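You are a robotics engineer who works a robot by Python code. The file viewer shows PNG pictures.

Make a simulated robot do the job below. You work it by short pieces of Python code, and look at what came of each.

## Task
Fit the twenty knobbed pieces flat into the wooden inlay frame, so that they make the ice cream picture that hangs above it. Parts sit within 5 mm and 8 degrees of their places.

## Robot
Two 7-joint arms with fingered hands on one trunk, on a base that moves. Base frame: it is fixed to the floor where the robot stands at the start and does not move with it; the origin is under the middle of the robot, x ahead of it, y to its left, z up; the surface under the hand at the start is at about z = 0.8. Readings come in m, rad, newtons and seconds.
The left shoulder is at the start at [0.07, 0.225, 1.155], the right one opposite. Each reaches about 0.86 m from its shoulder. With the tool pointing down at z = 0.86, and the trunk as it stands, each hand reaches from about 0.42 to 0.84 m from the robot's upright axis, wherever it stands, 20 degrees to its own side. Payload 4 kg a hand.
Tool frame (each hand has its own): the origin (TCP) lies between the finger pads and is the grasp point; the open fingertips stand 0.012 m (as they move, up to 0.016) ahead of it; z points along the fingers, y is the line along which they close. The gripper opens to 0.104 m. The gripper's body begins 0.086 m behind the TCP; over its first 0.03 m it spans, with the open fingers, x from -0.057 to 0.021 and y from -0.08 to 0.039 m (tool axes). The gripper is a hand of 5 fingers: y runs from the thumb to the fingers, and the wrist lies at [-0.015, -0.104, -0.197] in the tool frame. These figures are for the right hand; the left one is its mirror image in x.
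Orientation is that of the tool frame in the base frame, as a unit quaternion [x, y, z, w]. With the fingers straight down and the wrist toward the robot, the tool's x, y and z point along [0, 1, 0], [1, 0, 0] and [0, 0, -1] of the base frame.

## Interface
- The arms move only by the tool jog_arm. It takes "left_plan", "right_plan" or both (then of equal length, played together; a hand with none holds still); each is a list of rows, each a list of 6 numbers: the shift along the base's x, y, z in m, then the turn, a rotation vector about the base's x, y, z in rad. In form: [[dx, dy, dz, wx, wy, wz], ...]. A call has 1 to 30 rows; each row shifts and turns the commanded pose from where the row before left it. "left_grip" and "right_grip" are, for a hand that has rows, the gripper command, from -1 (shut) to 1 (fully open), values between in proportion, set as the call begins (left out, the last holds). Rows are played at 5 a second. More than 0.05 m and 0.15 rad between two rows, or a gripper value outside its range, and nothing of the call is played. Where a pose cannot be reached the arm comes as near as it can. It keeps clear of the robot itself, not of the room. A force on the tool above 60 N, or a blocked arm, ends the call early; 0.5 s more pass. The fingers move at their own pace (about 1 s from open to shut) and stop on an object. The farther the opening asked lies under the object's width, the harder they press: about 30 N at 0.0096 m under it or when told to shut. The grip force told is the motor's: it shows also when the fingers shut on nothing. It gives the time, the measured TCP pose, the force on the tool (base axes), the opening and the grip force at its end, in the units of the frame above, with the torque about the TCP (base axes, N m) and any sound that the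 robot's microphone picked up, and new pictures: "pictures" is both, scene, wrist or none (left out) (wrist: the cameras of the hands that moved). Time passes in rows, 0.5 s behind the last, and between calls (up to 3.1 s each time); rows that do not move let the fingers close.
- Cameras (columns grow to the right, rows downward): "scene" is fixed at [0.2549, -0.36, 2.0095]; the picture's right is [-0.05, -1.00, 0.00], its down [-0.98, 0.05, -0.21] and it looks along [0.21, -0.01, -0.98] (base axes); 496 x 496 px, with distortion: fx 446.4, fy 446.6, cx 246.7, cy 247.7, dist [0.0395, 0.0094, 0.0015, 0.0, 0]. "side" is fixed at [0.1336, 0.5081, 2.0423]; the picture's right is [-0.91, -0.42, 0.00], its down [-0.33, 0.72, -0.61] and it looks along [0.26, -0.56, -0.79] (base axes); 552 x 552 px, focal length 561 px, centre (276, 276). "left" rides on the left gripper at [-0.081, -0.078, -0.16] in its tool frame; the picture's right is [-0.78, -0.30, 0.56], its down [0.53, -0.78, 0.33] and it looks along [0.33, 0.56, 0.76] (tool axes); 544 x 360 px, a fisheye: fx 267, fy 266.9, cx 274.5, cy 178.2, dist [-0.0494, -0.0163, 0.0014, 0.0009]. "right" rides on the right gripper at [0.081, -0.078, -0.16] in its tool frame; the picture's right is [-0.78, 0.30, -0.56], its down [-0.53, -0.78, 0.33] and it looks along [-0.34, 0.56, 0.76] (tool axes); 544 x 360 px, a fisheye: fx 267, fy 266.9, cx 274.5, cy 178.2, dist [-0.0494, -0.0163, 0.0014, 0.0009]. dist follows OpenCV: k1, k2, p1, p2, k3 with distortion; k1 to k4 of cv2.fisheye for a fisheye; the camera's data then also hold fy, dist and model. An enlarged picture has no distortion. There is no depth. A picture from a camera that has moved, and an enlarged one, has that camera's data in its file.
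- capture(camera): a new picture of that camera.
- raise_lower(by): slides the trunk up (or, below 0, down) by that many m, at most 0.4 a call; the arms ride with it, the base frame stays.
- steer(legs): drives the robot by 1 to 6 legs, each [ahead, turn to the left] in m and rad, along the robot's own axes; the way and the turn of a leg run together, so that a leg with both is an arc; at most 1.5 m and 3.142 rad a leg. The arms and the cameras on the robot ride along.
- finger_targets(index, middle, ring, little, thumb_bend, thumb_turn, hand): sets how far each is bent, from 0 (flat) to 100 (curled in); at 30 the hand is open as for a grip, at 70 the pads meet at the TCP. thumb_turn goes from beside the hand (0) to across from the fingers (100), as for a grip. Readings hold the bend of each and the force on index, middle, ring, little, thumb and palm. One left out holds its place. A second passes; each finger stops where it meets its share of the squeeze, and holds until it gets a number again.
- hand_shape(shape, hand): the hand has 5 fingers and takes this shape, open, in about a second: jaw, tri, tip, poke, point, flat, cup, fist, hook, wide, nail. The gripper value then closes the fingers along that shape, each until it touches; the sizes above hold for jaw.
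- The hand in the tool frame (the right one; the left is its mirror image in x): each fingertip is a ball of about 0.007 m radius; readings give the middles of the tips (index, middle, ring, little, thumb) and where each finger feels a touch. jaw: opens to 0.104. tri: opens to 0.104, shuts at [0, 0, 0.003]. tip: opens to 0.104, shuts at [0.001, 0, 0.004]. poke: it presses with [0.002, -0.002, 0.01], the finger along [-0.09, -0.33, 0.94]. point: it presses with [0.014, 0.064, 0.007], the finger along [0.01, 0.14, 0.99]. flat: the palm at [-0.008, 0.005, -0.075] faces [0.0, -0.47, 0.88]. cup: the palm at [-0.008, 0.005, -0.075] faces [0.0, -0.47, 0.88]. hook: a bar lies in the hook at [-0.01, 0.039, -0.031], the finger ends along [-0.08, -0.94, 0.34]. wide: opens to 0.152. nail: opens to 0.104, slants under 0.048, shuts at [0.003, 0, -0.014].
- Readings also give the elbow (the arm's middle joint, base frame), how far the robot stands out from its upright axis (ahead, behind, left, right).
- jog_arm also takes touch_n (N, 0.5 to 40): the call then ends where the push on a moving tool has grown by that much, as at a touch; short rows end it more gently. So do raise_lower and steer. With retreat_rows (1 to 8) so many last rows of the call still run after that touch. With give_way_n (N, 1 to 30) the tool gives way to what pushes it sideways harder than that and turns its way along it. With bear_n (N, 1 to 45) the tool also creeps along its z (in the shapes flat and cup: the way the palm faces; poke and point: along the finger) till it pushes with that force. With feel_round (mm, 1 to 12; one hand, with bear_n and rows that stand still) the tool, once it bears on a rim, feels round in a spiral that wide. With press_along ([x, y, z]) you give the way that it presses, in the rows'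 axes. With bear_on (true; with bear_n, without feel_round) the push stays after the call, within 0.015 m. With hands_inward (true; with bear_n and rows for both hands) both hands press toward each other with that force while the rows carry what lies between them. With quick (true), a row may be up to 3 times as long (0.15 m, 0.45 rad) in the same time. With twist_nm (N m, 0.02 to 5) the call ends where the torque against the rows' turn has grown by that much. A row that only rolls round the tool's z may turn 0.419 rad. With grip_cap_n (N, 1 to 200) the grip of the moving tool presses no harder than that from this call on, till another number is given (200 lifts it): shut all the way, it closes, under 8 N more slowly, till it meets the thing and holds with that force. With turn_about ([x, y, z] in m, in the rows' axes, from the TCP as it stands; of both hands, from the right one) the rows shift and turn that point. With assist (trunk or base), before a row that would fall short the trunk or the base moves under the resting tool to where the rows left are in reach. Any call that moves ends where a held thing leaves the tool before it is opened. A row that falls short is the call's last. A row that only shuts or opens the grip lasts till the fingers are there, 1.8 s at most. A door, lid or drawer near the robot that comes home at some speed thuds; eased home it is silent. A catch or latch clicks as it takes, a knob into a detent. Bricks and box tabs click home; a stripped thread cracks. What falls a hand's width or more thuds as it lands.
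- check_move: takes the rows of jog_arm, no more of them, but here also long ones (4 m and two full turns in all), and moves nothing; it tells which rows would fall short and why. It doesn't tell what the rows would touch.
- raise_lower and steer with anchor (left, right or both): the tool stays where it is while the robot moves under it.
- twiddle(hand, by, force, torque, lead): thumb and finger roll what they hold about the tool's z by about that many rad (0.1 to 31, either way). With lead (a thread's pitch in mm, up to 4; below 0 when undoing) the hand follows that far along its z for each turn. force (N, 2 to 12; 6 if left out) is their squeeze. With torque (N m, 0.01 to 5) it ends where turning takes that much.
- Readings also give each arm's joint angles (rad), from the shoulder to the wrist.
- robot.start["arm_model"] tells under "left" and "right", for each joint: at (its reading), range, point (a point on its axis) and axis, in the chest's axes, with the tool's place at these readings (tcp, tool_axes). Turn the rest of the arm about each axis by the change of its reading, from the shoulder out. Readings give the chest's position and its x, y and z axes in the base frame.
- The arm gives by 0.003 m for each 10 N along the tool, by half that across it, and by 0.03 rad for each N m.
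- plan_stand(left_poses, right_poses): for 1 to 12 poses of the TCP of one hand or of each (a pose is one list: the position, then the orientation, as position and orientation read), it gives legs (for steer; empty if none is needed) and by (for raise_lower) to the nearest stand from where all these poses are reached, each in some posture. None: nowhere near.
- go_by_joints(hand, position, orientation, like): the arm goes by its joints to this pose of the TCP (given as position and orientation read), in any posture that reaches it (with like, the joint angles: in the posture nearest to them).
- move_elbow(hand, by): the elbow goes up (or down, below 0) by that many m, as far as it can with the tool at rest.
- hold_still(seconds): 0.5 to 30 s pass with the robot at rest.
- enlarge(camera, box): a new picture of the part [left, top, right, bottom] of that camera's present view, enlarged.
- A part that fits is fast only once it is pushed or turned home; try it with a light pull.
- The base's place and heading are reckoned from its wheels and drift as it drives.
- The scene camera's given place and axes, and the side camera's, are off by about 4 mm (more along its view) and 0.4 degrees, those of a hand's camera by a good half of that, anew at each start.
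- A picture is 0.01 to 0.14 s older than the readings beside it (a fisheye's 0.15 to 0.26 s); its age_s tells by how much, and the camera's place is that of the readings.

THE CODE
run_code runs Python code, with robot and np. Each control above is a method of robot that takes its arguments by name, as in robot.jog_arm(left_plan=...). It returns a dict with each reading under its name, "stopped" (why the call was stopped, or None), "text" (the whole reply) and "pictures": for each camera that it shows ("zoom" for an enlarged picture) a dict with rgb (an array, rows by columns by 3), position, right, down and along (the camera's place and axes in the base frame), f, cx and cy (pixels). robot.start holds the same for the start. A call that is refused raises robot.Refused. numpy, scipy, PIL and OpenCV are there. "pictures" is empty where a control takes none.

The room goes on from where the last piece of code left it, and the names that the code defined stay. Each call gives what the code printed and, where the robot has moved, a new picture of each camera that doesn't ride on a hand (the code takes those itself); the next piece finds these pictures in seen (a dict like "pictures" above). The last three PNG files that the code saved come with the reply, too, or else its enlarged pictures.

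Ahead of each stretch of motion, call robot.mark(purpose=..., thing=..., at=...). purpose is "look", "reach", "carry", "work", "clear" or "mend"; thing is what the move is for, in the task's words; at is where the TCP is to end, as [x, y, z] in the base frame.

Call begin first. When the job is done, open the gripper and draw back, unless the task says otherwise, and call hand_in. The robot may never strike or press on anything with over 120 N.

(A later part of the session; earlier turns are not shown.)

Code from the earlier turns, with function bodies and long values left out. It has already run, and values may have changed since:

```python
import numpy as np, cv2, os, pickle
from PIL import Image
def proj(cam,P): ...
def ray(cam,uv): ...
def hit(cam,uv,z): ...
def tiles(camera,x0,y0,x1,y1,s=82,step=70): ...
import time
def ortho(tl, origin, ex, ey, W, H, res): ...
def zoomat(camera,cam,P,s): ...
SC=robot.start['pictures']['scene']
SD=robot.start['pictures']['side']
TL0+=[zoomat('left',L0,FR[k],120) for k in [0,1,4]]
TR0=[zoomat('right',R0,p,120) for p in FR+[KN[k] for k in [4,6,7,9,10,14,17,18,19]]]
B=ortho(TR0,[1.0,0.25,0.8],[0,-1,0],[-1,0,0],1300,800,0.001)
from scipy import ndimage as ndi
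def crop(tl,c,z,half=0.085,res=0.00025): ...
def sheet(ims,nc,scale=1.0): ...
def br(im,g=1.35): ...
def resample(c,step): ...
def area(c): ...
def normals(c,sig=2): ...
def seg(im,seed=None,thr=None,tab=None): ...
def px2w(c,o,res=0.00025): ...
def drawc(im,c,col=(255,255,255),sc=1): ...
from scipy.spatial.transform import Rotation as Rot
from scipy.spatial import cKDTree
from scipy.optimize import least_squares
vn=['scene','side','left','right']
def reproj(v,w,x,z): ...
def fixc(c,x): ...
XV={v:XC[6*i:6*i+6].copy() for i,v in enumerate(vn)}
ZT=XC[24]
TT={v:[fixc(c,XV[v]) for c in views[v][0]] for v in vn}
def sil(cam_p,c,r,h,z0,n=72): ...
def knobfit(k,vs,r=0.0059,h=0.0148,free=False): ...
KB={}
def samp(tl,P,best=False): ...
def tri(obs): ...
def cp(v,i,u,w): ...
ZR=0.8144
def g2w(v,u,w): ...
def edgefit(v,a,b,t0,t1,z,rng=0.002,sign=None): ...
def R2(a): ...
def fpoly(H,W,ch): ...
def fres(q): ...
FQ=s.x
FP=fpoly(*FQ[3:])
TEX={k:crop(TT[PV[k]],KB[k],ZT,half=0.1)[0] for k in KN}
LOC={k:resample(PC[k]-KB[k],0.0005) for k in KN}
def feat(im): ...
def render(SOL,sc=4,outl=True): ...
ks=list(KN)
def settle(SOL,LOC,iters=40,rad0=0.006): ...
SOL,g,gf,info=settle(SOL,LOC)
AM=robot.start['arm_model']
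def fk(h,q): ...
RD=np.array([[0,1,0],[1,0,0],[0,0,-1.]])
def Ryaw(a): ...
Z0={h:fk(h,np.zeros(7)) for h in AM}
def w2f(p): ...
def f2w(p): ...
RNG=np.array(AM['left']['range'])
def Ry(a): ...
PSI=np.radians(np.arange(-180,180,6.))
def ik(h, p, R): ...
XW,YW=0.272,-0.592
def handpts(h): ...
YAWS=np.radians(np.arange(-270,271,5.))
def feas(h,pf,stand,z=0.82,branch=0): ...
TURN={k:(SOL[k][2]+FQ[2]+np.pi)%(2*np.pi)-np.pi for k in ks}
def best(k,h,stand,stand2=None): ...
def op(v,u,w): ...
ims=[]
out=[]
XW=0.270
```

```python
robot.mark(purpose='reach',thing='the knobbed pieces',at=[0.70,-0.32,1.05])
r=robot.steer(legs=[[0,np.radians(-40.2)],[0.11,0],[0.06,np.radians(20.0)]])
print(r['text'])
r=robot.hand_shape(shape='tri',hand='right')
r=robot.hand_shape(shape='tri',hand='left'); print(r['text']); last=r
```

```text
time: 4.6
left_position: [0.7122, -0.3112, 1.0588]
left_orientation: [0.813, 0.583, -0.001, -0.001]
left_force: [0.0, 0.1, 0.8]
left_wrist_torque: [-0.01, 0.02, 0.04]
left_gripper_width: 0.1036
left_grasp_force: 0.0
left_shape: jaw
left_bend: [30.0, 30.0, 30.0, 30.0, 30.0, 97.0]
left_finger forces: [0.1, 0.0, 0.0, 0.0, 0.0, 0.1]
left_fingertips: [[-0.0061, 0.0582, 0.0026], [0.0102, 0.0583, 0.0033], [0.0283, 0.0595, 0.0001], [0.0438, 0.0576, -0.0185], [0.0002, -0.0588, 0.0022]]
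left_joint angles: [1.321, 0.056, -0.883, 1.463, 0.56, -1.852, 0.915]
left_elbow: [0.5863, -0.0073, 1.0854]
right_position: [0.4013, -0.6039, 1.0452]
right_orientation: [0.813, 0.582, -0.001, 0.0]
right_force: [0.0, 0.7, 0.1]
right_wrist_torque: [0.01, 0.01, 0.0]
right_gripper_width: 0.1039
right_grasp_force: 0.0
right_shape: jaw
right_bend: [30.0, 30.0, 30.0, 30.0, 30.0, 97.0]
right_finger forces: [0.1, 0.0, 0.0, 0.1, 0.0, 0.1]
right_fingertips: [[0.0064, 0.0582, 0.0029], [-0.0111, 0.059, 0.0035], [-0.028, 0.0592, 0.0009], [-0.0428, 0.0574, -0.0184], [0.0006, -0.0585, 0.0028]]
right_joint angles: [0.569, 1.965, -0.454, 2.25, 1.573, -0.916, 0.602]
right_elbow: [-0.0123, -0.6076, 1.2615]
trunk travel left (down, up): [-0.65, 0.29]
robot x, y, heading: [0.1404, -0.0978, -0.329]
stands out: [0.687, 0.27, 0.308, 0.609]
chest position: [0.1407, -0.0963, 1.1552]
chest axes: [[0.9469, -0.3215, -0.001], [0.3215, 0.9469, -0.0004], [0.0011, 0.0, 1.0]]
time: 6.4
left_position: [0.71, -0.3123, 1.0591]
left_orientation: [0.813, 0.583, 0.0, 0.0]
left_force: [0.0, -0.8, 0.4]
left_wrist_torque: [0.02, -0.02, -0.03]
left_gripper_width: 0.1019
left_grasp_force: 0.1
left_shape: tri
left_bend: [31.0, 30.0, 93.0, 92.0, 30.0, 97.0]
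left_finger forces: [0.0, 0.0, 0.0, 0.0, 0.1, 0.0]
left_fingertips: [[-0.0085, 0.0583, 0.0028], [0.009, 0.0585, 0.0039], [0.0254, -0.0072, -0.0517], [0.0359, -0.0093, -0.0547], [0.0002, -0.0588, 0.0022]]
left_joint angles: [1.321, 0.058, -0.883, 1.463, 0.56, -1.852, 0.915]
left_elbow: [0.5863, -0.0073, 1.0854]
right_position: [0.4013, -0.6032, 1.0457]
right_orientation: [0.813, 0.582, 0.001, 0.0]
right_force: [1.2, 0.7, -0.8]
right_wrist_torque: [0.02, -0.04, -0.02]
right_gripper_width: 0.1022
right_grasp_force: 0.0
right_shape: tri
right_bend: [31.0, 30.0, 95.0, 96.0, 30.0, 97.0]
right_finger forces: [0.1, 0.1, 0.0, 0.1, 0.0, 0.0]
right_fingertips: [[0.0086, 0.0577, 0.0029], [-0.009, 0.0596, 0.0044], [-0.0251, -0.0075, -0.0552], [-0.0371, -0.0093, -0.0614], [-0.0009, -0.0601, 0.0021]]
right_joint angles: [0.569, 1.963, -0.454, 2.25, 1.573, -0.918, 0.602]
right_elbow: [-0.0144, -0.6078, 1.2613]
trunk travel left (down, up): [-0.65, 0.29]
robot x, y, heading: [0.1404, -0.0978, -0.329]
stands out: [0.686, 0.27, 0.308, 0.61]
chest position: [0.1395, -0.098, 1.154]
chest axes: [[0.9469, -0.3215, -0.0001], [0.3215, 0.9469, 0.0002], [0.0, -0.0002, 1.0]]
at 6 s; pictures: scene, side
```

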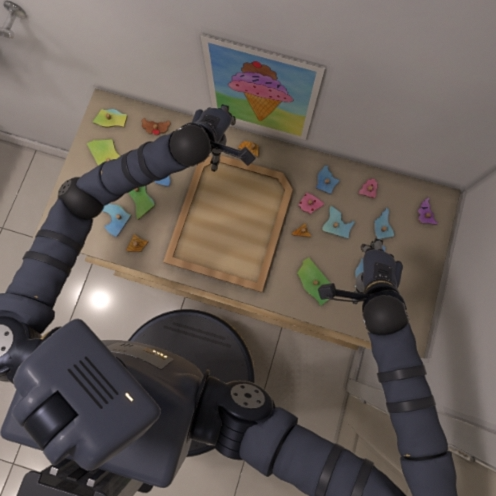

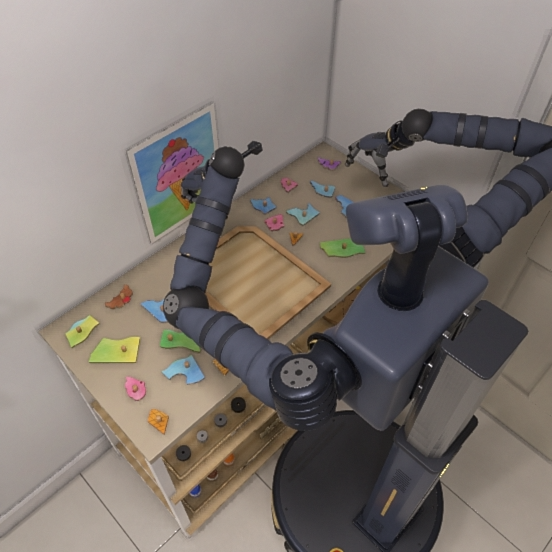

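```python
lib=r'''
def prep(c):
    c['f32']=c['rgb'].astype(np.float32); return c
def samp2(tl,P):
    sh=P.shape[:-1]; Pf=P.reshape(sh[0],-1,3); acc=np.zeros(Pf.shape,np.float32); w=np.zeros(Pf.shape[:-1],np.float32)
    c0=tl[0]; d=Pf-c0['position']; z=d@c0['along']; z=np.where(z>0.02,z,np.nan); a=np.nan_to_num((d@c0['right'])/z,nan=99).astype(np.float32); b=np.nan_to_num((d@c0['down'])/z,nan=99).astype(np.float32)
    for c in tl:
        u=a*np.float32(c['f'])+np.float32(c['cx']); v=b*np.float32(c['f'])+np.float32(c['cy']); h,wd=c['rgb'].shape[:2]
        ww=np.minimum(np.minimum(u-1,wd-2-u),np.minimum(v-1,h-2-v)).clip(0,25)*np.float32((c['f']/1000)**4)
        if ww.max()<=0: continue
        if 'f32' not in c: prep(c)
        acc+=cv2.remap(c['f32'],u,v,cv2.INTER_CUBIC)*ww[...,None]; w+=ww
    return (acc/np.maximum(w,1e-9)[...,None]).reshape(sh+(3,)),(w>0).reshape(sh)
def chroma(c):
    l=np.log(np.maximum(c,0)+8); return np.stack([l[...,0]-l[...,1],l[...,2]-l[...,1]],-1)
def edges(tl,P,N,T,col,rng,blur):
    # offset of the edge along N at each point, and its score
    st=max(blur/2.5,rng/45); pad=4.2*blur+0.0003; s=np.arange(-int((rng+pad)/st),int((rng+pad)/st)+1)*st
    tt=np.array([-1,0,1])*0.0003
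    Q=P[:,None,None]+tt[None,:,None,None]*T[:,None,None]+s[None,None,:,None]*N[:,None,None]
    pr,ok=samp2(tl,Q); pr=pr.mean(1); ok=ok.all((1,2))
    sg=max(blur/st*0.7,0.8); sq=np.sqrt(np.maximum(pr,0))
    sm=ndi.gaussian_filter1d(pr,sg*1.3,axis=1); o=int(round((2.4*blur+0.0002)/st))
    ins=np.roll(sm,o,1); out=np.roll(sm,-o,1)
    g=np.linalg.norm(ndi.gaussian_filter1d(sq,sg,axis=1,order=1),axis=2)*sg*2.5*1.4
    ce=chroma(col)[:,None]; tol=0.10+0.22*np.linalg.norm(ce-[0.15,-0.18],axis=-1)
    mi=np.exp(-0.5*(np.linalg.norm(chroma(ins)-ce,axis=-1)/tol)**2)
    lr=np.log((ins.mean(-1)+5)/(col.mean(-1)[:,None]+5)); mi*=np.exp(-0.5*((abs(lr)-0.4).clip(0)/0.2)**2)
    mo=np.exp(-0.5*(np.linalg.norm(chroma(out)-ce,axis=-1)/tol)**2)*np.exp(-0.5*(np.log((out.mean(-1)+5)/(ins.mean(-1)+5))/0.3)**2)
    pk=(g>=np.roll(g,1,1))&(g>np.roll(g,-1,1))&(abs(s)<=rng)
    sc=np.minimum(g,4)*mi*(1-0.7*mo)*pk
    j=(sc*np.exp(-0.5*(s/rng)**2)).argmax(1).clip(1,len(s)-2); i=np.arange(len(P))
    a,b,c=g[i,j-1],g[i,j],g[i,j+1]; off=s[j]+st*(0.5*(a-c)/np.minimum(a-2*b+c,-1e-9)).clip(-1,1)
    return off,sc[i,j]*ok
def mkpiece(k,step=0.0012):
    c=resample(LOC[k],step); n=normals(c,0.8); q=c-n*0.0012
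    t=cv2.GaussianBlur(TEX[k],(0,0),2).astype(float); col=np.stack([ndi.map_coordinates(t[...,i],[(0.1-q[:,0])/0.00025,(0.1-q[:,1])/0.00025],order=1) for i in range(3)],1)
    col=ndi.median_filter(col,(7,1),mode='wrap'); col*=(np.sqrt(115/np.median(col.mean(1))))
    ok=(np.roll(n,1,0)*np.roll(n,-1,0)).sum(1)>0.75
    return dict(p=np.c_[c,np.zeros(len(c))][ok],n=np.c_[n,np.zeros(len(c))][ok],col=col[ok])
def mkframe():
    P=[];N=[];I=[]
    H,W,ch=FQ[3:]; w=RIMW
    for inner,poly in[(1,FP),(0,fpoly(H+2*w,W+2*w,ch+w*(2-np.sqrt(2))))]:
        for i in range(6):
            a,b=poly[i],poly[(i+1)%6]; L=np.linalg.norm(b-a); d=(b-a)/L; n=np.array([-d[1],d[0]]); n*=np.sign(n@a)*(-1 if inner else 1)
            for t in np.arange(0.003,L-0.003,0.002): P.append(a+t*d); N.append(n); I.append(inner)
    P=np.array(P);N=np.array(N)
    return dict(p=np.c_[P,np.zeros(len(P))],n=np.c_[N,np.zeros(len(P))],col=np.tile([150.,108,72],(len(P),1)),inner=np.array(I)>0)
def Rz(a): return Rot.from_rotvec([0,0,a]).as_matrix()
def yawof(R): return np.arctan2(R[1,0]-R[0,1],R[0,0]+R[1,1])
def movecam(tl,R,t,c):
    out=[]
    for x in tl:
        if 'f32' not in x: prep(x)
        y=dict(x); y['position']=R@(x['position']-c)+c+t
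        for a in('right','down','along'): y[a]=R@x[a]
        out.append(y)
    return out
def knobhide(P,C,poses):
    hid=np.zeros(len(P),bool)
    for k,(R,t) in poses.items():
        if k==0: continue
        d=C-P; d/=np.linalg.norm(d,axis=1,keepdims=True)
        for h in(0.002,0.008,0.014):
            v=t+R[:,2]*h-P; al=(v*d).sum(1); hid|=(al>0)&(np.linalg.norm(v-al[:,None]*d,axis=1)<0.0078)
    return hid
def inpoly(poly,pts,grow=0.0):
    lo=poly.min(0)-0.004; m=np.zeros(tuple(((poly.max(0)+0.004-lo)/0.0004).astype(int)[::-1]+1),np.uint8)
    cv2.fillPoly(m,[np.round((poly-lo)/0.0004).astype(np.int32)],1); g=int(round(grow/0.0004))
    if g>0: m=cv2.dilate(m,cv2.getStructuringElement(cv2.MORPH_ELLIPSE,(2*g+1,2*g+1)))
    ij=np.round((pts-lo)/0.0004).astype(int); ok=(ij>=0).all(1)&(ij[:,0]<m.shape[1])&(ij[:,1]<m.shape[0]); out=np.zeros(len(pts),bool); out[ok]=m[ij[ok,1],ij[ok,0]]>0
    return out
def track(cams,poses,free,camfree,use,rngs=(0.004,0.003,0.002,0.0012,0.0008,0.0006),held=None,tool=None):
    # cams: name->tiles; poses: k->(R,t); free: k->6 sigmas; camfree: name->(6 sigmas, pivot); use: name->list of k
    cams=dict(cams); poses=dict(poses); keys=list(free)+list(camfree); n=6*len(keys); tot=np.zeros(n)
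    sig=np.concatenate([np.asarray(free[k] if k in free else camfree[k][0],float) for k in keys]).clip(1e-7) if n else np.zeros(0)
    for rng in rngs:
        M=[]
        for v,tl in cams.items():
            C=tl[0]['position']
            for k in use[v]:
                R,t=poses[k]; m=MOD[k]; P=m['p']@R.T+t; N=m['n']@R.T; T=np.cross(R[:,2],N); ok=~knobhide(P,C,poses)
                d=P-C; dist=np.linalg.norm(d,axis=1); ok&=(d@tl[0]['along'])>0.45*dist
                if v in HMASK and tool is not None: ok&=~HMASK[v](tl[0],P)
                if held and k!=held:
                    Rh,th=poses[held]
                    for dz in(0,-THK):
                        lam=((th+Rh[:,2]*dz-C)@Rh[:,2])/(d@Rh[:,2]); ok&=~(inpoly(LOC[held],((C+lam[:,None]*d-th)@Rh)[:,:2],0.0016)&(lam<1.02))
                if k==0:
                    for j in PLACED:
                        Rj,tj=poses[j]; ok&=~(m['inner']&inpoly(LOC[j],((P-tj)@Rj)[:,:2],0.003))
                if ok.sum()<3: continue
                P,N,T=P[ok],N[ok],T[ok]; px=np.median(dist[ok])/max(c['f'] for c in tl)
                off,sc=edges(tl,P,N,T,m['col'][ok],rng,max(0.00018,0.9*px))
                g=sc>0.6
                if g.sum()<3: continue
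                Q=(P+off[:,None]*N)[g]; mm=np.cross(Q-C,T[g]); mm/=np.linalg.norm(mm,axis=1,keepdims=True)
                J=np.zeros((g.sum(),n)); P=P[g]
                if k in free: i=6*keys.index(k); J[:,i:i+3]=mm; J[:,i+3:i+6]=np.cross(P-t,mm)
                if v in camfree: i=6*keys.index(v); J[:,i:i+3]=-mm; J[:,i+3:i+6]=-np.cross(P-camfree[v][1],mm)
                M.append((v,k,J,((P-Q)*mm).sum(1),np.minimum(sc[g],2.5)/2.5/(0.00012+0.4*px),Q,off[g]))
        if not M or not n: break
        J=np.vstack([m[2] for m in M]); r=np.concatenate([m[3] for m in M]); w0=np.concatenate([m[4] for m in M])*0.5; dx=np.zeros(n)
        for c in np.geomspace(rng*0.7,max(rng*0.15,0.00012),8):
            w=w0/(1+((r+J@dx)/c)**2); A=(J*(w*w)[:,None]).T@J+np.diag(1/sig**2); dx=-np.linalg.solve(A,(J*(w*w)[:,None]).T@r+tot/sig**2)
        tot+=dx
        for i,k in enumerate(keys):
            dR=Rot.from_rotvec(dx[6*i+3:6*i+6]).as_matrix()
            if k in free: poses[k]=(dR@poses[k][0],poses[k][1]+dx[6*i:6*i+3])
            else: cams[k]=movecam(cams[k],dR,dx[6*i:6*i+3],camfree[k][1])
    sd=np.sqrt(np.diag(np.linalg.inv(A))) if (n and M) else sig
    return dict(cams=cams,poses=poses,M=M,d={k:tot[6*i:6*i+6] for i,k in enumerate(keys)},sd={k:sd[6*i:6*i+6] for i,k in enumerate(keys)})
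def stats(res): return ' '.join('%s/%d:%d(%.2f)'%(m[0][:2],m[1],(abs(m[3])<0.0003).sum(),np.median(abs(m[3]))*1e3) for m in res['M'])
def show(res,v,c,z,half=0.1,resn=0.00025,ks_=None,ang=None):
    ang=FQ[2] if ang is None else ang
    n=int(2*half/resn); ex=Rz(ang)@[0,-1,0]; ey=Rz(ang)@[-1,0,0]; o=np.r_[c[:2],z]-half*(ex+ey); tl=res['cams'][v]; C=tl[0]['position']
    u,w=np.meshgrid(np.arange(n),np.arange(n)); im=samp2(tl,o+u[...,None]*resn*ex+w[...,None]*resn*ey)[0]; im=np.ascontiguousarray((im*1.3).clip(0,255).astype(np.uint8))
    def px(P):
        Q=C+(P-C)*((z-C[2])/(P[:,2]-C[2]))[:,None]-o; return np.stack([Q@ex,Q@ey],1)/resn
    for m in res['M']:
        if m[0]!=v: continue
        for q,e in zip(px(m[5]),m[3]):
            if 0<=q[0]<n-1 and 0<=q[1]<n-1: cv2.circle(im,(int(round(q[0])),int(round(q[1]))),1,(255,255,255) if abs(e)<0.0003 else (255,0,0),-1)
    return im
'''
open('lib1.py','w').write(lib); exec(lib)
RIMW=0.02; THK=0.006; HMASK={}; PLACED=[]
MOD={k:mkpiece(k) for k in ks}; MOD[0]=mkframe()
POSE={k:(np.eye(3),np.r_[KB[k],ZT]) for k in ks}; POSE[0]=(Rz(FQ[2]),np.r_[FQ[:2],ZR])
t0=time.time()
res=track({v:TT[v] for v in ['scene','side','left']},POSE,{}, {},{'scene':[0]+ks,'side':[0]+ks,'left':[0]+list(range(1,11))},rngs=(0.001,))
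print(time.time()-t0)
for m in res['M']: print(m[0],m[1],len(m[3]),len(MOD[m[1]]['p']),'%.2f %.2f'%(np.median(m[6])*1e3,np.median(abs(m[6]))*1e3),end=' | ')
Image.fromarray(show(res,'scene',FQ[:2],ZR,0.2,0.0004)).save('A.png')
Image.fromarray(show(res,'left',KB[3],ZT,0.2,0.0004)).save('B.png')
```

```text
1.5447471141815186
scene 0 945 1094 -0.01 0.13 | scene 1 213 213 -0.18 0.22 | scene 2 195 195 0.10 0.20 | scene 3 295 295 -0.25 0.25 | scene 4 257 257 0.03 0.05 | scene 5 67 153 -0.10 0.11 | scene 6 251 251 -0.01 0.04 | scene 7 215 242 0.03 0.08 | scene 8 129 139 -0.01 0.08 | scene 9 135 135 -0.10 0.14 | scene 10 135 135 0.03 0.16 | scene 11 188 188 0.04 0.07 | scene 12 147 148 -0.20 0.20 | scene 13 176 176 -0.06 0.07 | scene 14 159 159 -0.10 0.10 | scene 15 248 248 0.03 0.05 | scene 16 195 195 0.02 0.04 | scene 17 112 112 -0.03 0.05 | scene 18 287 288 0.02 0.04 | scene 19 282 282 -0.04 0.05 | scene 20 174 174 -0.04 0.08 | side 0 779 1094 -0.01 0.10 | side 1 213 213 -0.18 0.22 | side 2 191 195 0.05 0.16 | side 3 295 295 -0.30 0.30 | side 4 157 257 0.06 0.08 | side 5 151 153 -0.17 0.17 | side 6 140 251 -0.01 0.11 | side 7 103 242 -0.04 0.08 | side 8 139 139 -0.11 0.12 | side 9 80 135 -0.12 0.13 | side 10 121 135 0.11 0.21 | side 11 186 188 0.02 0.16 | side 12 141 148 -0.35 0.35 | side 13 162 176 -0.03 0.17 | side 14 159 159 -0.17 0.19 | side 15 166 248 0.07 0.15 | side 16 92 195 -0.10 0.12 | side 17 99 112 -0.04 0.08 | side 18 81 288 0.03 0.16 | side 19 282 282 -0.04 0.14 | side 20 167 174 -0.02 0.12 | left 0 619 1094 -0.00 0.10 | left 1 213 213 -0.21 0.25 | left 2 183 195 0.05 0.14 | left 3 295 295 -0.26 0.26 | left 4 257 257 -0.06 0.10 | left 5 151 153 -0.15 0.16 | left 6 251 251 -0.04 0.06 | left 7 242 242 -0.01 0.08 | left 9 135 135 -0.16 0.18 | left 10 120 135 0.04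 0.26 |
at 6 s; pictures: A.png, B.png
```

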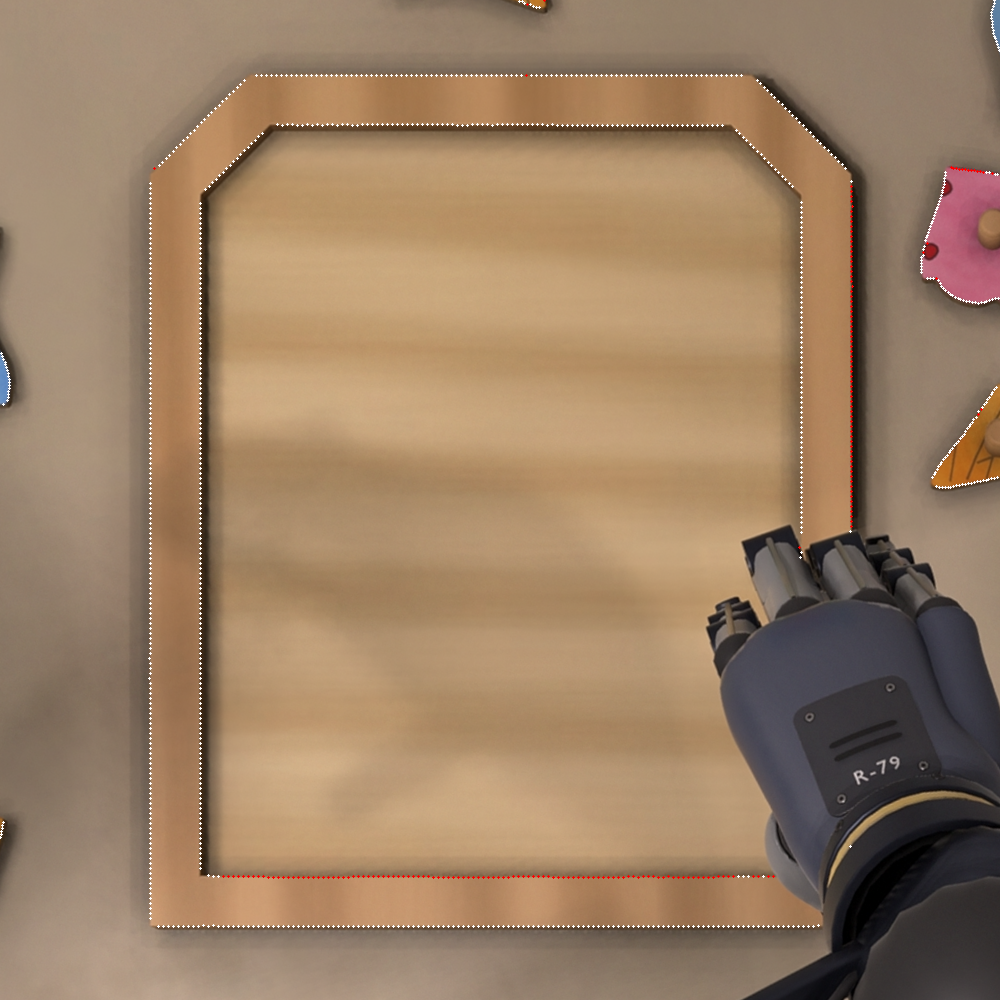

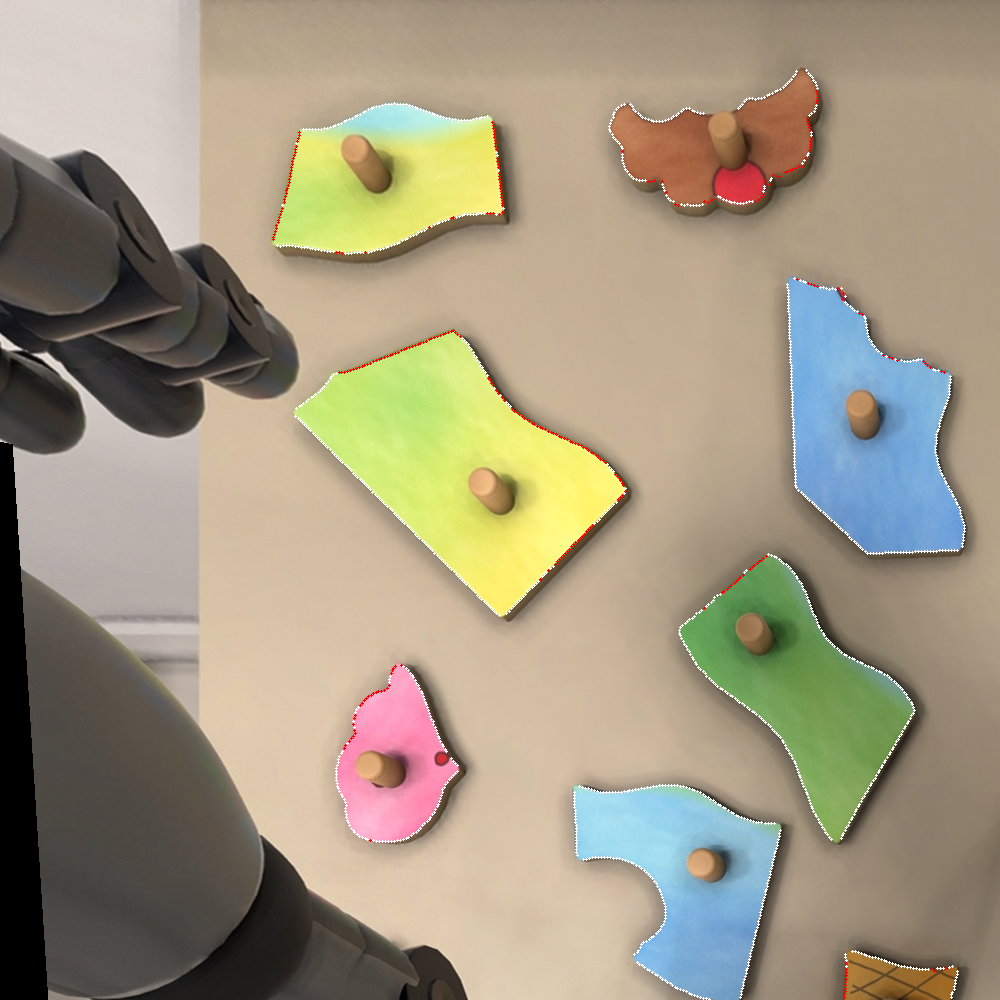

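```python
def zoom(camera,P,s):
    cam=CAM0[camera] if camera in('scene','side') else HC[camera]
    uv=proj(cam,np.asarray(P,float)); H,W=cam['rgb'].shape[:2]; s=int(s)
    x=int(np.clip(uv[0]-s/2,0,W-s)); y=int(np.clip(uv[1]-s/2,0,H-s))
    z=robot.enlarge(camera=camera,box=[x,y,x+s,y+s])['pictures']['zoom']
    return fixc(z,XV[camera]) if camera in('scene','side') else z
CAM0={'scene':fixc(SC,XV['scene']),'side':fixc(SD,XV['side'])}; HC={}
def frametiles(v):
    return [zoom(v,np.r_[f2w(np.array([a,b])),ZR],82 if v=='scene' else 92) for a in(-0.085,0.085) for b in(-0.07,0.07)]
FT={v:frametiles(v) for v in['scene','side']}
res=track({'scene':FT['scene']+TT['scene'][:0],'side':FT['side'],'left':TT['left'],'right':TT['right']},POSE,{}, {},{v:[0] for v in vn},rngs=(0.001,))
H,W,ch=FQ[3:]
for m in res['M']:
    q=w2f(m[5]); o=m[6]*1e3; s=m[0]+': '
    for nm,sel in [('bot_i',abs(q[:,0]+H/2)<.002),('bot_o',abs(q[:,0]+H/2+.02)<.002),('top_i',abs(q[:,0]-H/2)<.002),('top_o',abs(q[:,0]-H/2-.02)<.002),('L_i',abs(q[:,1]-W/2)<.002),('L_o',abs(q[:,1]-W/2-.02)<.002),('R_i',abs(q[:,1]+W/2)<.002),('R_o',abs(q[:,1]+W/2+.02)<.002)]:
        if sel.sum()>15: s+='%s %.2f  '%(nm,np.median(o[sel]))
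    print(s)
Image.fromarray(show(res,'scene',f2w(np.array([-0.15,-0.1])),ZR,0.04,0.0001)).save('A.png')
Image.fromarray(show(res,'side',f2w(np.array([-0.15,-0.1])),ZR,0.04,0.0001)).save('B.png')
HC['left']=robot.capture(camera='left')['pictures']['left']; HC['right']=robot.capture(camera='right')['pictures']['right']
Image.fromarray(cv2.resize(np.vstack([HC['left']['rgb'],HC['right']['rgb']]),None,fx=1.6,fy=1.6,interpolation=cv2.INTER_CUBIC)).save('C.png')
```

```text
scene: bot_i -0.42  bot_o 0.12  top_i 0.01  top_o -0.12  L_i 0.13  L_o -0.07  R_i -0.24  R_o 0.40  
side: bot_i -0.33  bot_o 0.10  top_i 0.05  top_o 0.16  L_i -0.06  R_i -0.04  R_o -0.02  
left: bot_i 0.07  bot_o -0.07  top_i 0.11  top_o -0.22  L_i -0.18  L_o 0.01  
right: bot_i -0.51  bot_o 0.21  top_i 0.08  L_i -0.04  L_o 0.20  R_i -0.12  R_o 0.21
at 6 s; pictures: A.png, B.png, C.png
```

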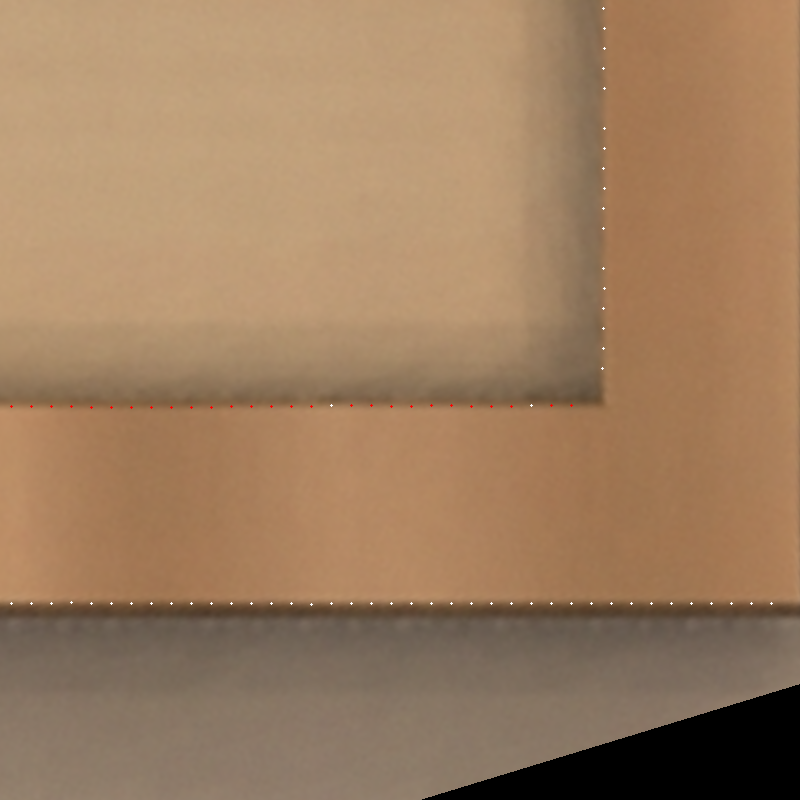

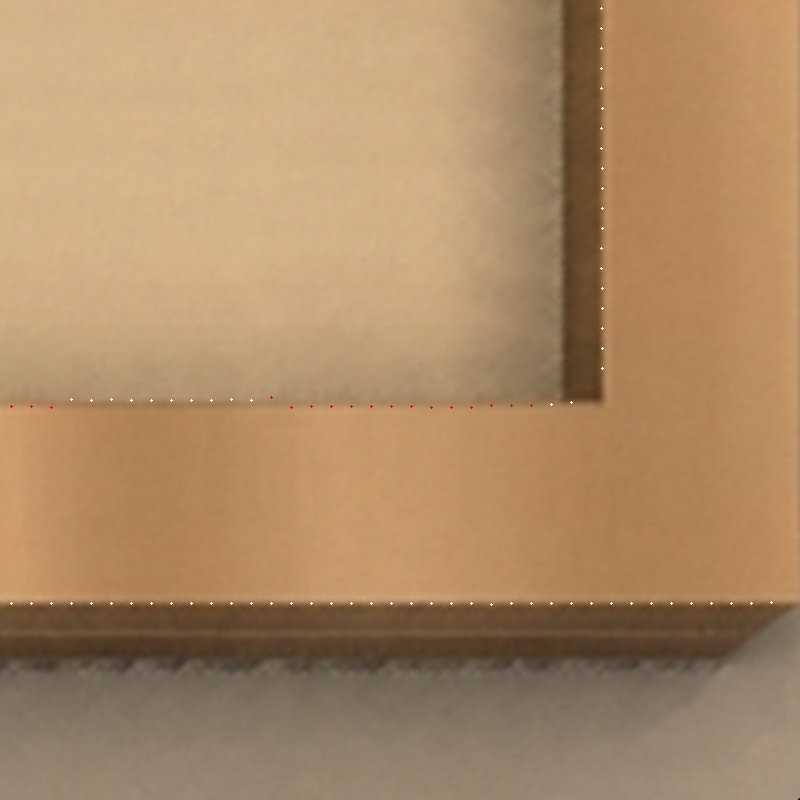

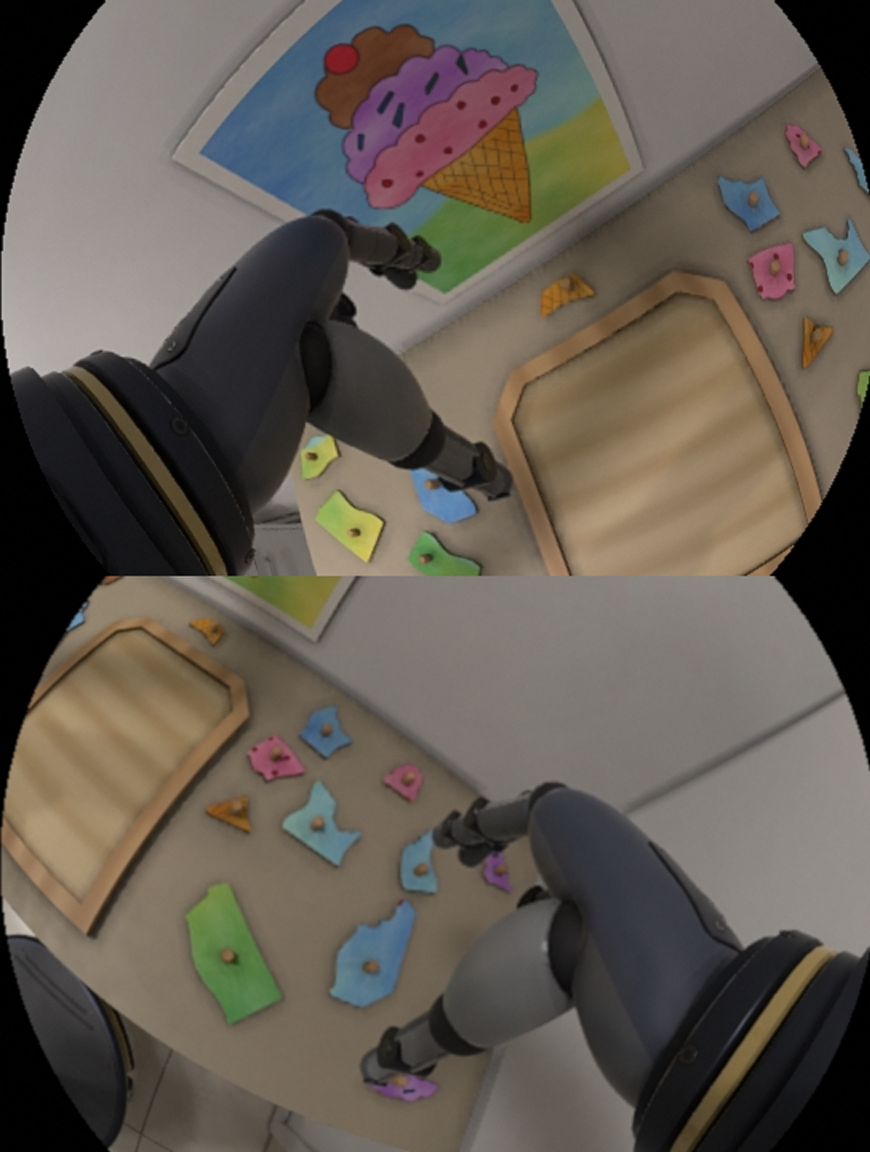

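```python
for k in (1,3):
    c=LOC[k]; n=normals(c,2); P=np.c_[c+KB[k],np.full(len(c),ZT)]; N=np.c_[n,np.zeros(len(c))]
    m=MOD[k]; col=m['col'][cKDTree(m['p'][:,:2]).query(c)[1]]; Q=[]
    for v in['scene','side','left']:
        off,sc=edges(TT[v],P,N,np.cross([0,0,1],N),col,0.001,0.0003); Q.append(off)
    off=np.mean(Q,0)+0.00004
    LOC[k]=resample(ndi.gaussian_filter1d(c+n*off[:,None],1.2,axis=0,mode='wrap'),0.0005); MOD[k]=mkpiece(k)
SOL,g,gf,info=settle(SOL,LOC,rad0=0.0022); print(g,gf)
print(' | '.join('%d-%d %.2f[%.2f]'%(a,b,np.median(gap)*1e3,np.percentile(gap,3)*1e3) for a,b,gap in info if a>b and len(gap)>8 and (a in(1,3,19) or b in(1,3))))
TURN={k:(SOL[k][2]+FQ[2]+np.pi)%(2*np.pi)-np.pi for k in ks}
def htiles(h,pts,s=150): return [zoom(h,p,s) for p in pts]
HT={'left':htiles('left',[POSE[k][1] for k in(10,14,3,6)]+[np.r_[f2w(np.array(p)),ZR] for p in[(0.1,0.1),(0.1,-0.1),(-0.05,-0.1)]]),'right':htiles('right',[POSE[k][1] for k in(19,18,15,12,14)]+[np.r_[f2w(np.array(p)),ZR] for p in[(-0.1,-0.1),(0.1,0)]])}
def tcp(r,h): return Rot.from_quat(r[h+'_orientation']).as_matrix(),np.array(r[h+'_position'])
RES={}
for h,use in[('left',[0,1,3,6,10,11,12,14,15,17]),('right',[0,10,11,12,14,15,17,18,19])]:
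    res=track({h:HT[h]},POSE,{}, {h:([.01]*3+[.02]*3,HT[h][0]['position'])},{h:use},rngs=(0.014,0.01,0.007,0.004,0.002,0.001,0.0008)); RES[h]=res
    print(h,np.round(res['d'][h]*1e3,2),np.round(res['sd'][h]*1e3,2),stats(res))
Image.fromarray(show(RES['left'],'left',FQ[:2],ZT,0.3,0.0006)).save('A.png')
Image.fromarray(show(RES['right'],'right',KB[17],ZT,0.3,0.0006)).save('B.png')
```

```text
0.0009819627067350102 0.0004785009580503569
1-0 0.51[0.50] | 3-0 0.47[0.41] | 3-1 0.95[0.85] | 8-1 1.02[0.95] | 10-1 1.01[0.82] | 15-1 0.91[0.84] | 17-3 1.01[0.93] | 19-0 0.48[0.42] | 19-3 0.82[0.68] | 19-6 0.98[0.91] | 19-17 1.07[0.86]
left [ -7.71  -6.65   1.87   3.24  -0.88 -13.64] [0.29 0.19 0.07 0.38 0.66 0.14] le/0:905(0.06) le/1:195(0.09) le/3:291(0.04) le/6:227(0.05) le/10:97(0.13) le/11:188(0.05) le/12:40(0.38) le/14:133(0.21) le/15:240(0.06) le/17:100(0.13)
right [-6.61 -7.48 -2.5   0.38 -4.2  -8.02] [0.26 0.2  0.18 0.43 0.62 0.26] ri/0:489(0.06) ri/10:55(0.25) ri/11:188(0.05) ri/12:110(0.13) ri/14:139(0.13) ri/15:248(0.04) ri/17:105(0.05) ri/18:286(0.06) ri/19:248(0.07)
at 6 s; pictures: A.png, B.png
```

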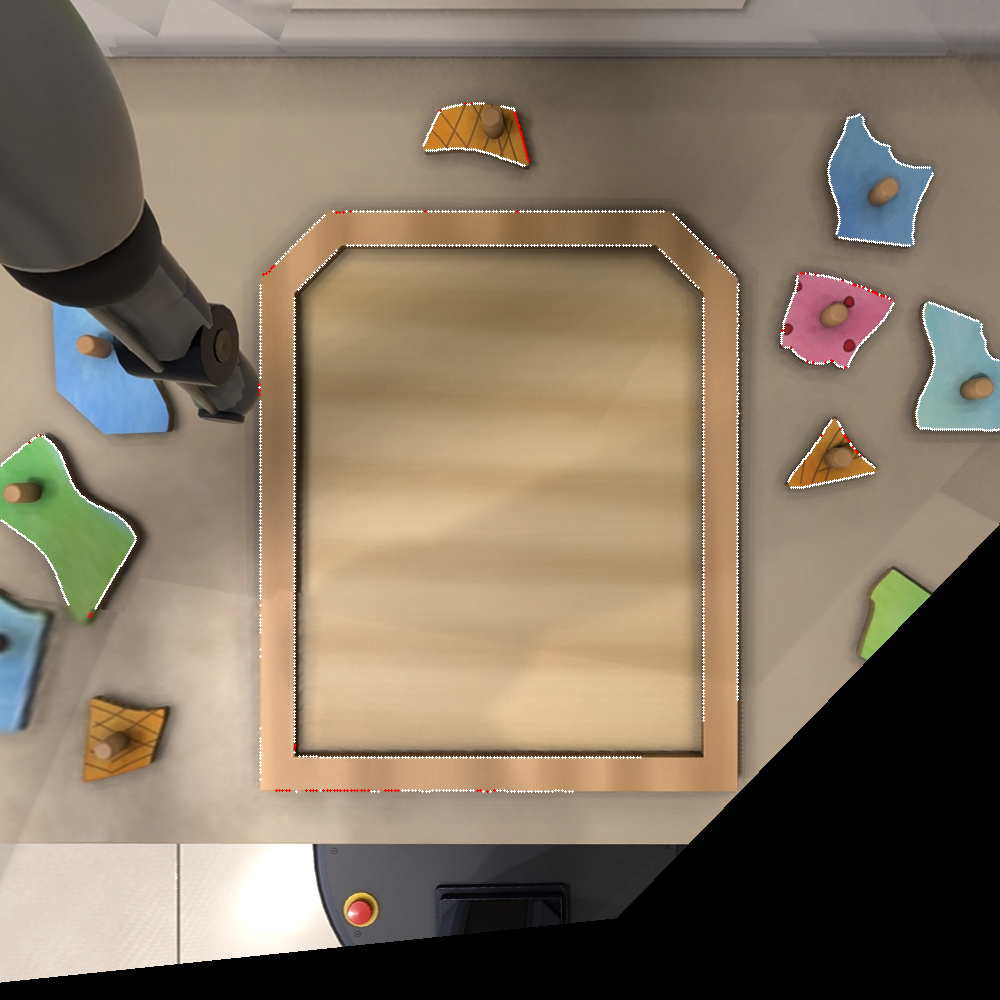

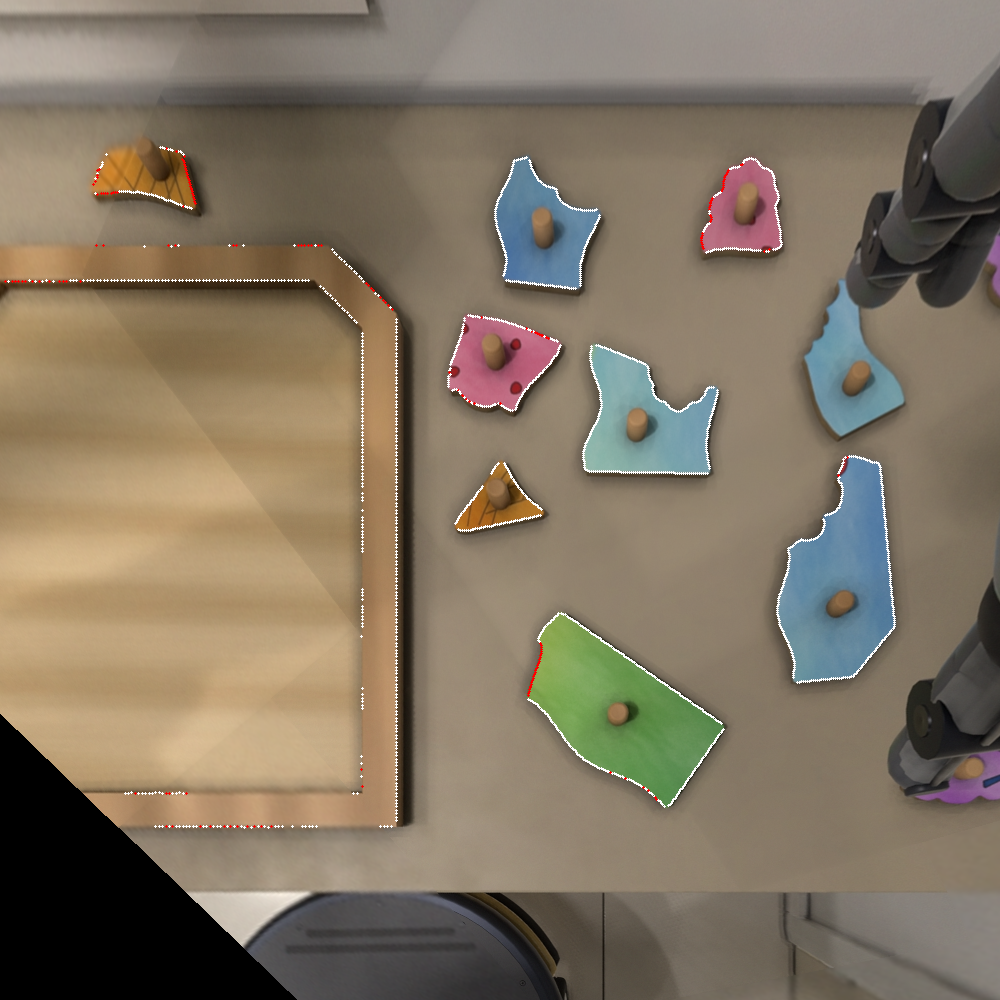

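```python
lib=r'''
def camR(c):
    R=np.stack([c['right'],c['down'],c['along']],1); u,_,vt=np.linalg.svd(R); return u@vt
def comp(a,b): return a[0]@b[0],a[0]@b[1]+a[1]
def inv(a): return a[0].T,-a[0].T@a[1]
def campose(c): return camR(c),np.array(c['position'])
def rv(R): return Rot.from_matrix(R).as_rotvec()
def ex(w): return Rot.from_rotvec(w).as_matrix()
PIV=np.array([0.14,-0.098,0])
def Bof(b): return Rz(b[3]),PIV+b[:3]-Rz(b[3])@PIV
def HEof(h,x): return ex(x[3:])@HE0[h][0],HE0[h][1]+x[:3]
def calib():
    global B,HE,CX
    ne=EPOCH+1
    def res(x):
        out=[x[:12]/np.array(([.0015]*3+[.004]*3)*2),x[12]/0.003]
        for e in range(ne): out.append(x[13+3*e:16+3*e]/([0.002,0.002,0.003] if e==0 else [.03,.03,.05]))
        for h,e,rd,ms in SAMP:
            b=x[13+3*e:16+3*e]; he=HEof(h,x[:6] if h=='left' else x[6:12])
            T=comp(comp(Bof(np.r_[b[:2],x[12],b[2]]),rd),inv(HE0[h])); Tm=comp(ms,inv(he))
            out+=[(T[1]-Tm[1])/0.0005,rv(T[0]@Tm[0].T)/0.002]
        return np.hstack(out)
    x0=np.zeros(13+3*ne); n=min(len(CX),len(x0)); x0[:n]=CX[:n]
    s=least_squares(res,x0,x_scale=0.001,loss='soft_l1',f_scale=2); CX=s.x; b=CX[-3:]
    B=Bof(np.r_[b[:2],CX[12],b[2]]); HE={'left':HEof('left',CX[:6]),'right':HEof('right',CX[6:12])}
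def toolW(h,r=None): return comp(B,tcp(r or last,h))
def predcams(h,tl):
    rd=campose(tl[0]); T=comp(comp(comp(B,rd),inv(HE0[h])),HE[h]); R=T[0]@rd[0].T
    return movecam(tl,R,T[1]-rd[1],rd[1])
def hyaw(R): return yawof(R@RD.T)-FQ[2]
def Rf(deg): return Ryaw(np.radians(deg)+FQ[2])
def prof(n,a=0.3):
    u=(np.arange(n)+0.5)/n; v=np.minimum(1,np.minimum(u,1-u)/a); v=np.sin(v*np.pi/2); return np.r_[0,np.cumsum(v)]/v.sum()
def path(T0,T1,turn=None,zc=None,pre=0,post=0,n=None,vmax=0.046,wmax=0.142,via=None):
    (R0,p0),(R1,p1)=T0,T1; a=yawof(R1@R0.T)
    if turn is not None: a+=2*np.pi*np.round((turn-a)/(2*np.pi))
    tl=rv(Rz(-a)@R1@R0.T); m=3 if n is None else n-pre-post
    while True:
        s=np.r_[np.zeros(pre),prof(m,min(0.5,2.5/m)),np.ones(post)]; P=p0+s[:,None]*(p1-p0); N=len(s)-1
        if via is not None: P=P+(4*s*(1-s))[:,None]*np.asarray(via)
        if zc is not None:
            i=np.arange(N+1); f=lambda x:(lambda y:y*y*(3-2*y))(np.clip(x,0,1))
            up=f(i/(pre+1.5)) if pre else s*0+np.where(p0[2]>zc,f(i/(0.75*N)),f(i/3)); dn=f((N-i)/(post+1.5)) if post else np.where(p1[2]>zc,f((N-i)/(0.75*N)),f((N-i)/3))
            P[:,2]=zc+(p0[2]-zc)*(1-up)+(p1[2]-zc)*(1-dn)
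        Rs=[Rz(a*x)@ex(tl*x)@R0 for x in s]
        rows=np.array([np.r_[P[i+1]-P[i],rv(Rs[i+1]@Rs[i].T)] for i in range(N)])
        if n is not None or (np.linalg.norm(rows[:,:3],axis=1).max()<=vmax and np.linalg.norm(rows[:,3:],axis=1).max()<=wmax): return rows
        m+=1
def toB(rows): rows=np.array(rows,float); return np.c_[rows[:,:3]@B[0],rows[:,3:]@B[0]]
def cmdW(h): return comp(B,CMD[h])
def brief(r,hs=('left','right')):
    for h in hs:
        R,p=toolW(h,r); Rr,pr=tcp(r,h); e=(np.array(r[h+'_elbow'])@B[0].T+B[1])
        print(' %s t%.1f f%s z%.4f yaw%.1f | vs cmd %s %s | F%s w%.4f g%.1f | q%s elb%s'%(h[0],r['time'],np.round(w2f(p),4),p[2],np.degrees(hyaw(R)),np.round((pr-CMD[h][1])*1e3,1),np.round(rv(Rr@CMD[h][0].T)*1e3,0),r[h+'_force'],r[h+'_gripper_width'],r[h+'_grasp_force'],np.round(r[h+'_joint angles'],2),np.round(np.r_[w2f(e),e[2]],2)))
    if r['stopped']: print(' STOPPED',r['stopped'])
    for l in r['text'].split('\n'):
        if not l.startswith(('left_','right_','time','trunk t','robot x','stands','chest')): print('  >',l)
def jog(plans,grip={},quiet=False,**kw):
    global last
    n=max(len(p) for p in plans.values()); a={}
    plans={h:np.vstack([toB(p),np.zeros((n-len(p),6))]) for h,p in plans.items()}
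    for i in range(0,n,30):
        for h,p in plans.items():
            a[h+'_plan']=p[i:i+30].tolist()
            if h in grip: a[h+'_grip']=grip[h]
        r=robot.jog_arm(**a,**kw); last=r; LOG.append(r)
        for h,p in plans.items():
            R,t=CMD[h]
            for row in p[i:i+30]: t=t+row[:3]; R=ex(row[3:])@R
            CMD[h]=(R,t)
        if r['stopped']: break
    if not quiet: brief(r,list(plans))
    for h in plans:
        if r['stopped'] or np.linalg.norm(tcp(r,h)[1]-CMD[h][1])>0.004: CMD[h]=tcp(r,h)
    return r
def chk(h,rows,every=3):
    rows=toB(rows); out=[]
    for i in range(0,len(rows),every):
        R=np.eye(3)
        for w in rows[i:i+every,3:]: R=ex(w)@R
        out.append(np.r_[rows[i:i+every,:3].sum(0),rv(R)].tolist())
    return robot.check_move(**{h+'_plan':out})['text'].split('\n')[0]
def gv(w): return 2*w/0.104-1
'''
open('lib2.py','w').write(lib); exec(lib)
HE0={h:comp(inv(tcp(last,h)),campose(HC[h])) for h in HC}
for h in HC: print(np.round(HE0[h][1],4),np.round(HE0[h][0].T,4).tolist()); t=comp(inv(tcp(robot.start,h)),campose(robot.start['pictures'][h])); print(np.round(t[1],4),np.round(t[0].T,4).tolist())
```

```text
[-0.0787 -0.0788 -0.1606] [[-0.7759, -0.2974, 0.5564], [0.5356, -0.7764, 0.332], [0.3333, 0.5556, 0.7617]]
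[-0.08   -0.0784 -0.1603] [[-0.7752, -0.2961, 0.5581], [0.5349, -0.7777, 0.3304], [0.3362, 0.5546, 0.7612]]
[ 0.0793 -0.0782 -0.1599] [[-0.7759, 0.2976, -0.5562], [-0.5353, -0.7771, 0.331], [-0.3337, 0.5546, 0.7623]]
[ 0.0797 -0.076  -0.1598] [[-0.7755, 0.2976, -0.5568], [-0.5354, -0.7774, 0.3303], [-0.3346, 0.5542, 0.7622]]
at 6 s; pictures: none, as the robot has not moved
```

```python
def orth(M): u,_,vt=np.linalg.svd(M); return u@vt
HE0={'left':(orth(np.array([[-0.7757,-0.297,0.5568],[0.5353,-0.7772,0.331],[0.3345,0.5548,0.7618]]).T),np.array([-0.0805,-0.078,-0.16])),
     'right':(orth(np.array([[-0.7757,0.297,-0.5568],[-0.5353,-0.7772,0.331],[-0.3345,0.5548,0.7618]]).T),np.array([0.0805,-0.078,-0.16]))}
SAMP=[]; EPOCH=1; CX=np.zeros(0); LOG=[]
for h,tl in[('left',TL0),('right',TR0)]:
    SAMP.append((h,0,campose(tl[0]),campose(TT[h][0]))); SAMP.append((h,1,campose(HT[h][0]),campose(RES[h]['cams'][h][0])))
calib(); print(np.round(CX*1e3,1))
CMD={h:tcp(last,h) for h in HC}
for h in CMD: CMD[h]=(Ryaw(yawof(CMD[h][0]@RD.T)),CMD[h][1])
brief(last)
GOFF={h:np.array([0,0.0018,0.0135]) for h in HC}   # knob foot in the tool frame when gripped
def gpose(h,k,R,dz=0): return R,POSE[k][1]-R@GOFF[h]+[0,0,dz]
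def place0(k): return Rz(SOL[k][2]+FQ[2]),np.r_[f2w(SOL[k][:2]),ZR]
pr=path(cmdW('right'),gpose('right',18,Rf(-5),0.028),n=10)
pl=path(cmdW('left'),gpose('left',4,Rf(20),0.06),n=10)
print(np.abs(pr).max(0),np.linalg.norm(pl[:,:3],axis=1).max())
T=gpose('right',18,Rf(-5),0.028); T2=(Rz(TURN[18])@T[0],np.r_[place0(18)[1][:2],0.85])
print(chk('right',np.vstack([pr,path(T,T2)])),chk('left',pl))
robot.mark(purpose='reach',thing='blue top right piece',at=T[1].round(3).tolist())
r=jog({'right':pr,'left':pl},{'right':gv(0.028),'left':gv(0.028)})
print(r['right_fingertips'],r['left_fingertips'])
HC['right']=robot.capture(camera='right')['pictures']['right']
Image.fromarray(cv2.resize(br(HC['right']['rgb']),None,fx=2,fy=2,interpolation=cv2.INTER_CUBIC)).save('A.png')
```

```text
[ 1.3 -1.4 -1.8  1.4  3.1  4.3 -1.2  1.3  1.8 -3.5  1.6 -0.7 -0.1 -0.1
  0.2  0.4 -4.  -4.2 -8.8]
 l t6.4 f[0.1005 0.0392] z1.0590 yaw1.0 | vs cmd [0. 0. 0.] [0. 0. 0.] | F[0.0, -0.8, 0.4] w0.1019 g0.1 | q[ 1.32  0.06 -0.88  1.46  0.56 -1.85  0.92] elb[-0.12  0.28  1.09]
 r t6.4 f[-0.0923 -0.3386] z1.0456 yaw0.9 | vs cmd [0. 0. 0.] [ 1. -2.  0.] | F[1.2, 0.7, -0.8] w0.1022 g0.0 | q[ 0.57  1.96 -0.45  2.25  1.57 -0.92  0.6 ] elb[-0.48 -0.48  1.26]
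[0.00324558 0.00923404 0.02412584 0.         0.         0.01242059] 0.03258644883660437
every row is in reach every row is in reach
 r t8.9 f[-0.0441 -0.4026] z0.8463 yaw-4.7 | vs cmd [-3.6 -0.7 -0.6] [ 3. -5.  6.] | F[-0.3, -0.2, -0.4] w0.0284 g0.1 | q[ 0.36  1.63 -0.76  1.97  0.97 -0.64  0.8 ] elb[-0.42 -0.5   1.16]
 l t8.9 f[0.0879 0.2406] z0.8790 yaw20.0 | vs cmd [-0.5  3.1  0.1] [-3. -3. -0.] | F[0.6, -1.3, -0.6] w0.0283 g0.0 | q[ 1.02  0.63 -1.07  1.76  0.54 -1.58  1.24] elb[-0.2   0.46  1.02]
  > left joints allow a turn about the tool's z of: [3.142, -2.094]
  > right joints allow a turn about the tool's z of: [2.443, -0.175]
[[0.0088, 0.0211, 0.0044], [-0.0089, 0.0211, 0.0043], [-0.0251, -0.0075, -0.0552], [-0.0353, -0.0076, -0.0624], [0.0, -0.0224, 0.0031]] [[-0.0097, 0.0207, 0.0047], [0.0099, 0.0218, 0.0042], [0.0247, -0.0071, -0.0551], [0.0374, -0.0087, -0.0619], [-0.0003, -0.0229, 0.0028]]
at 9 s; pictures: scene, side, A.png
```

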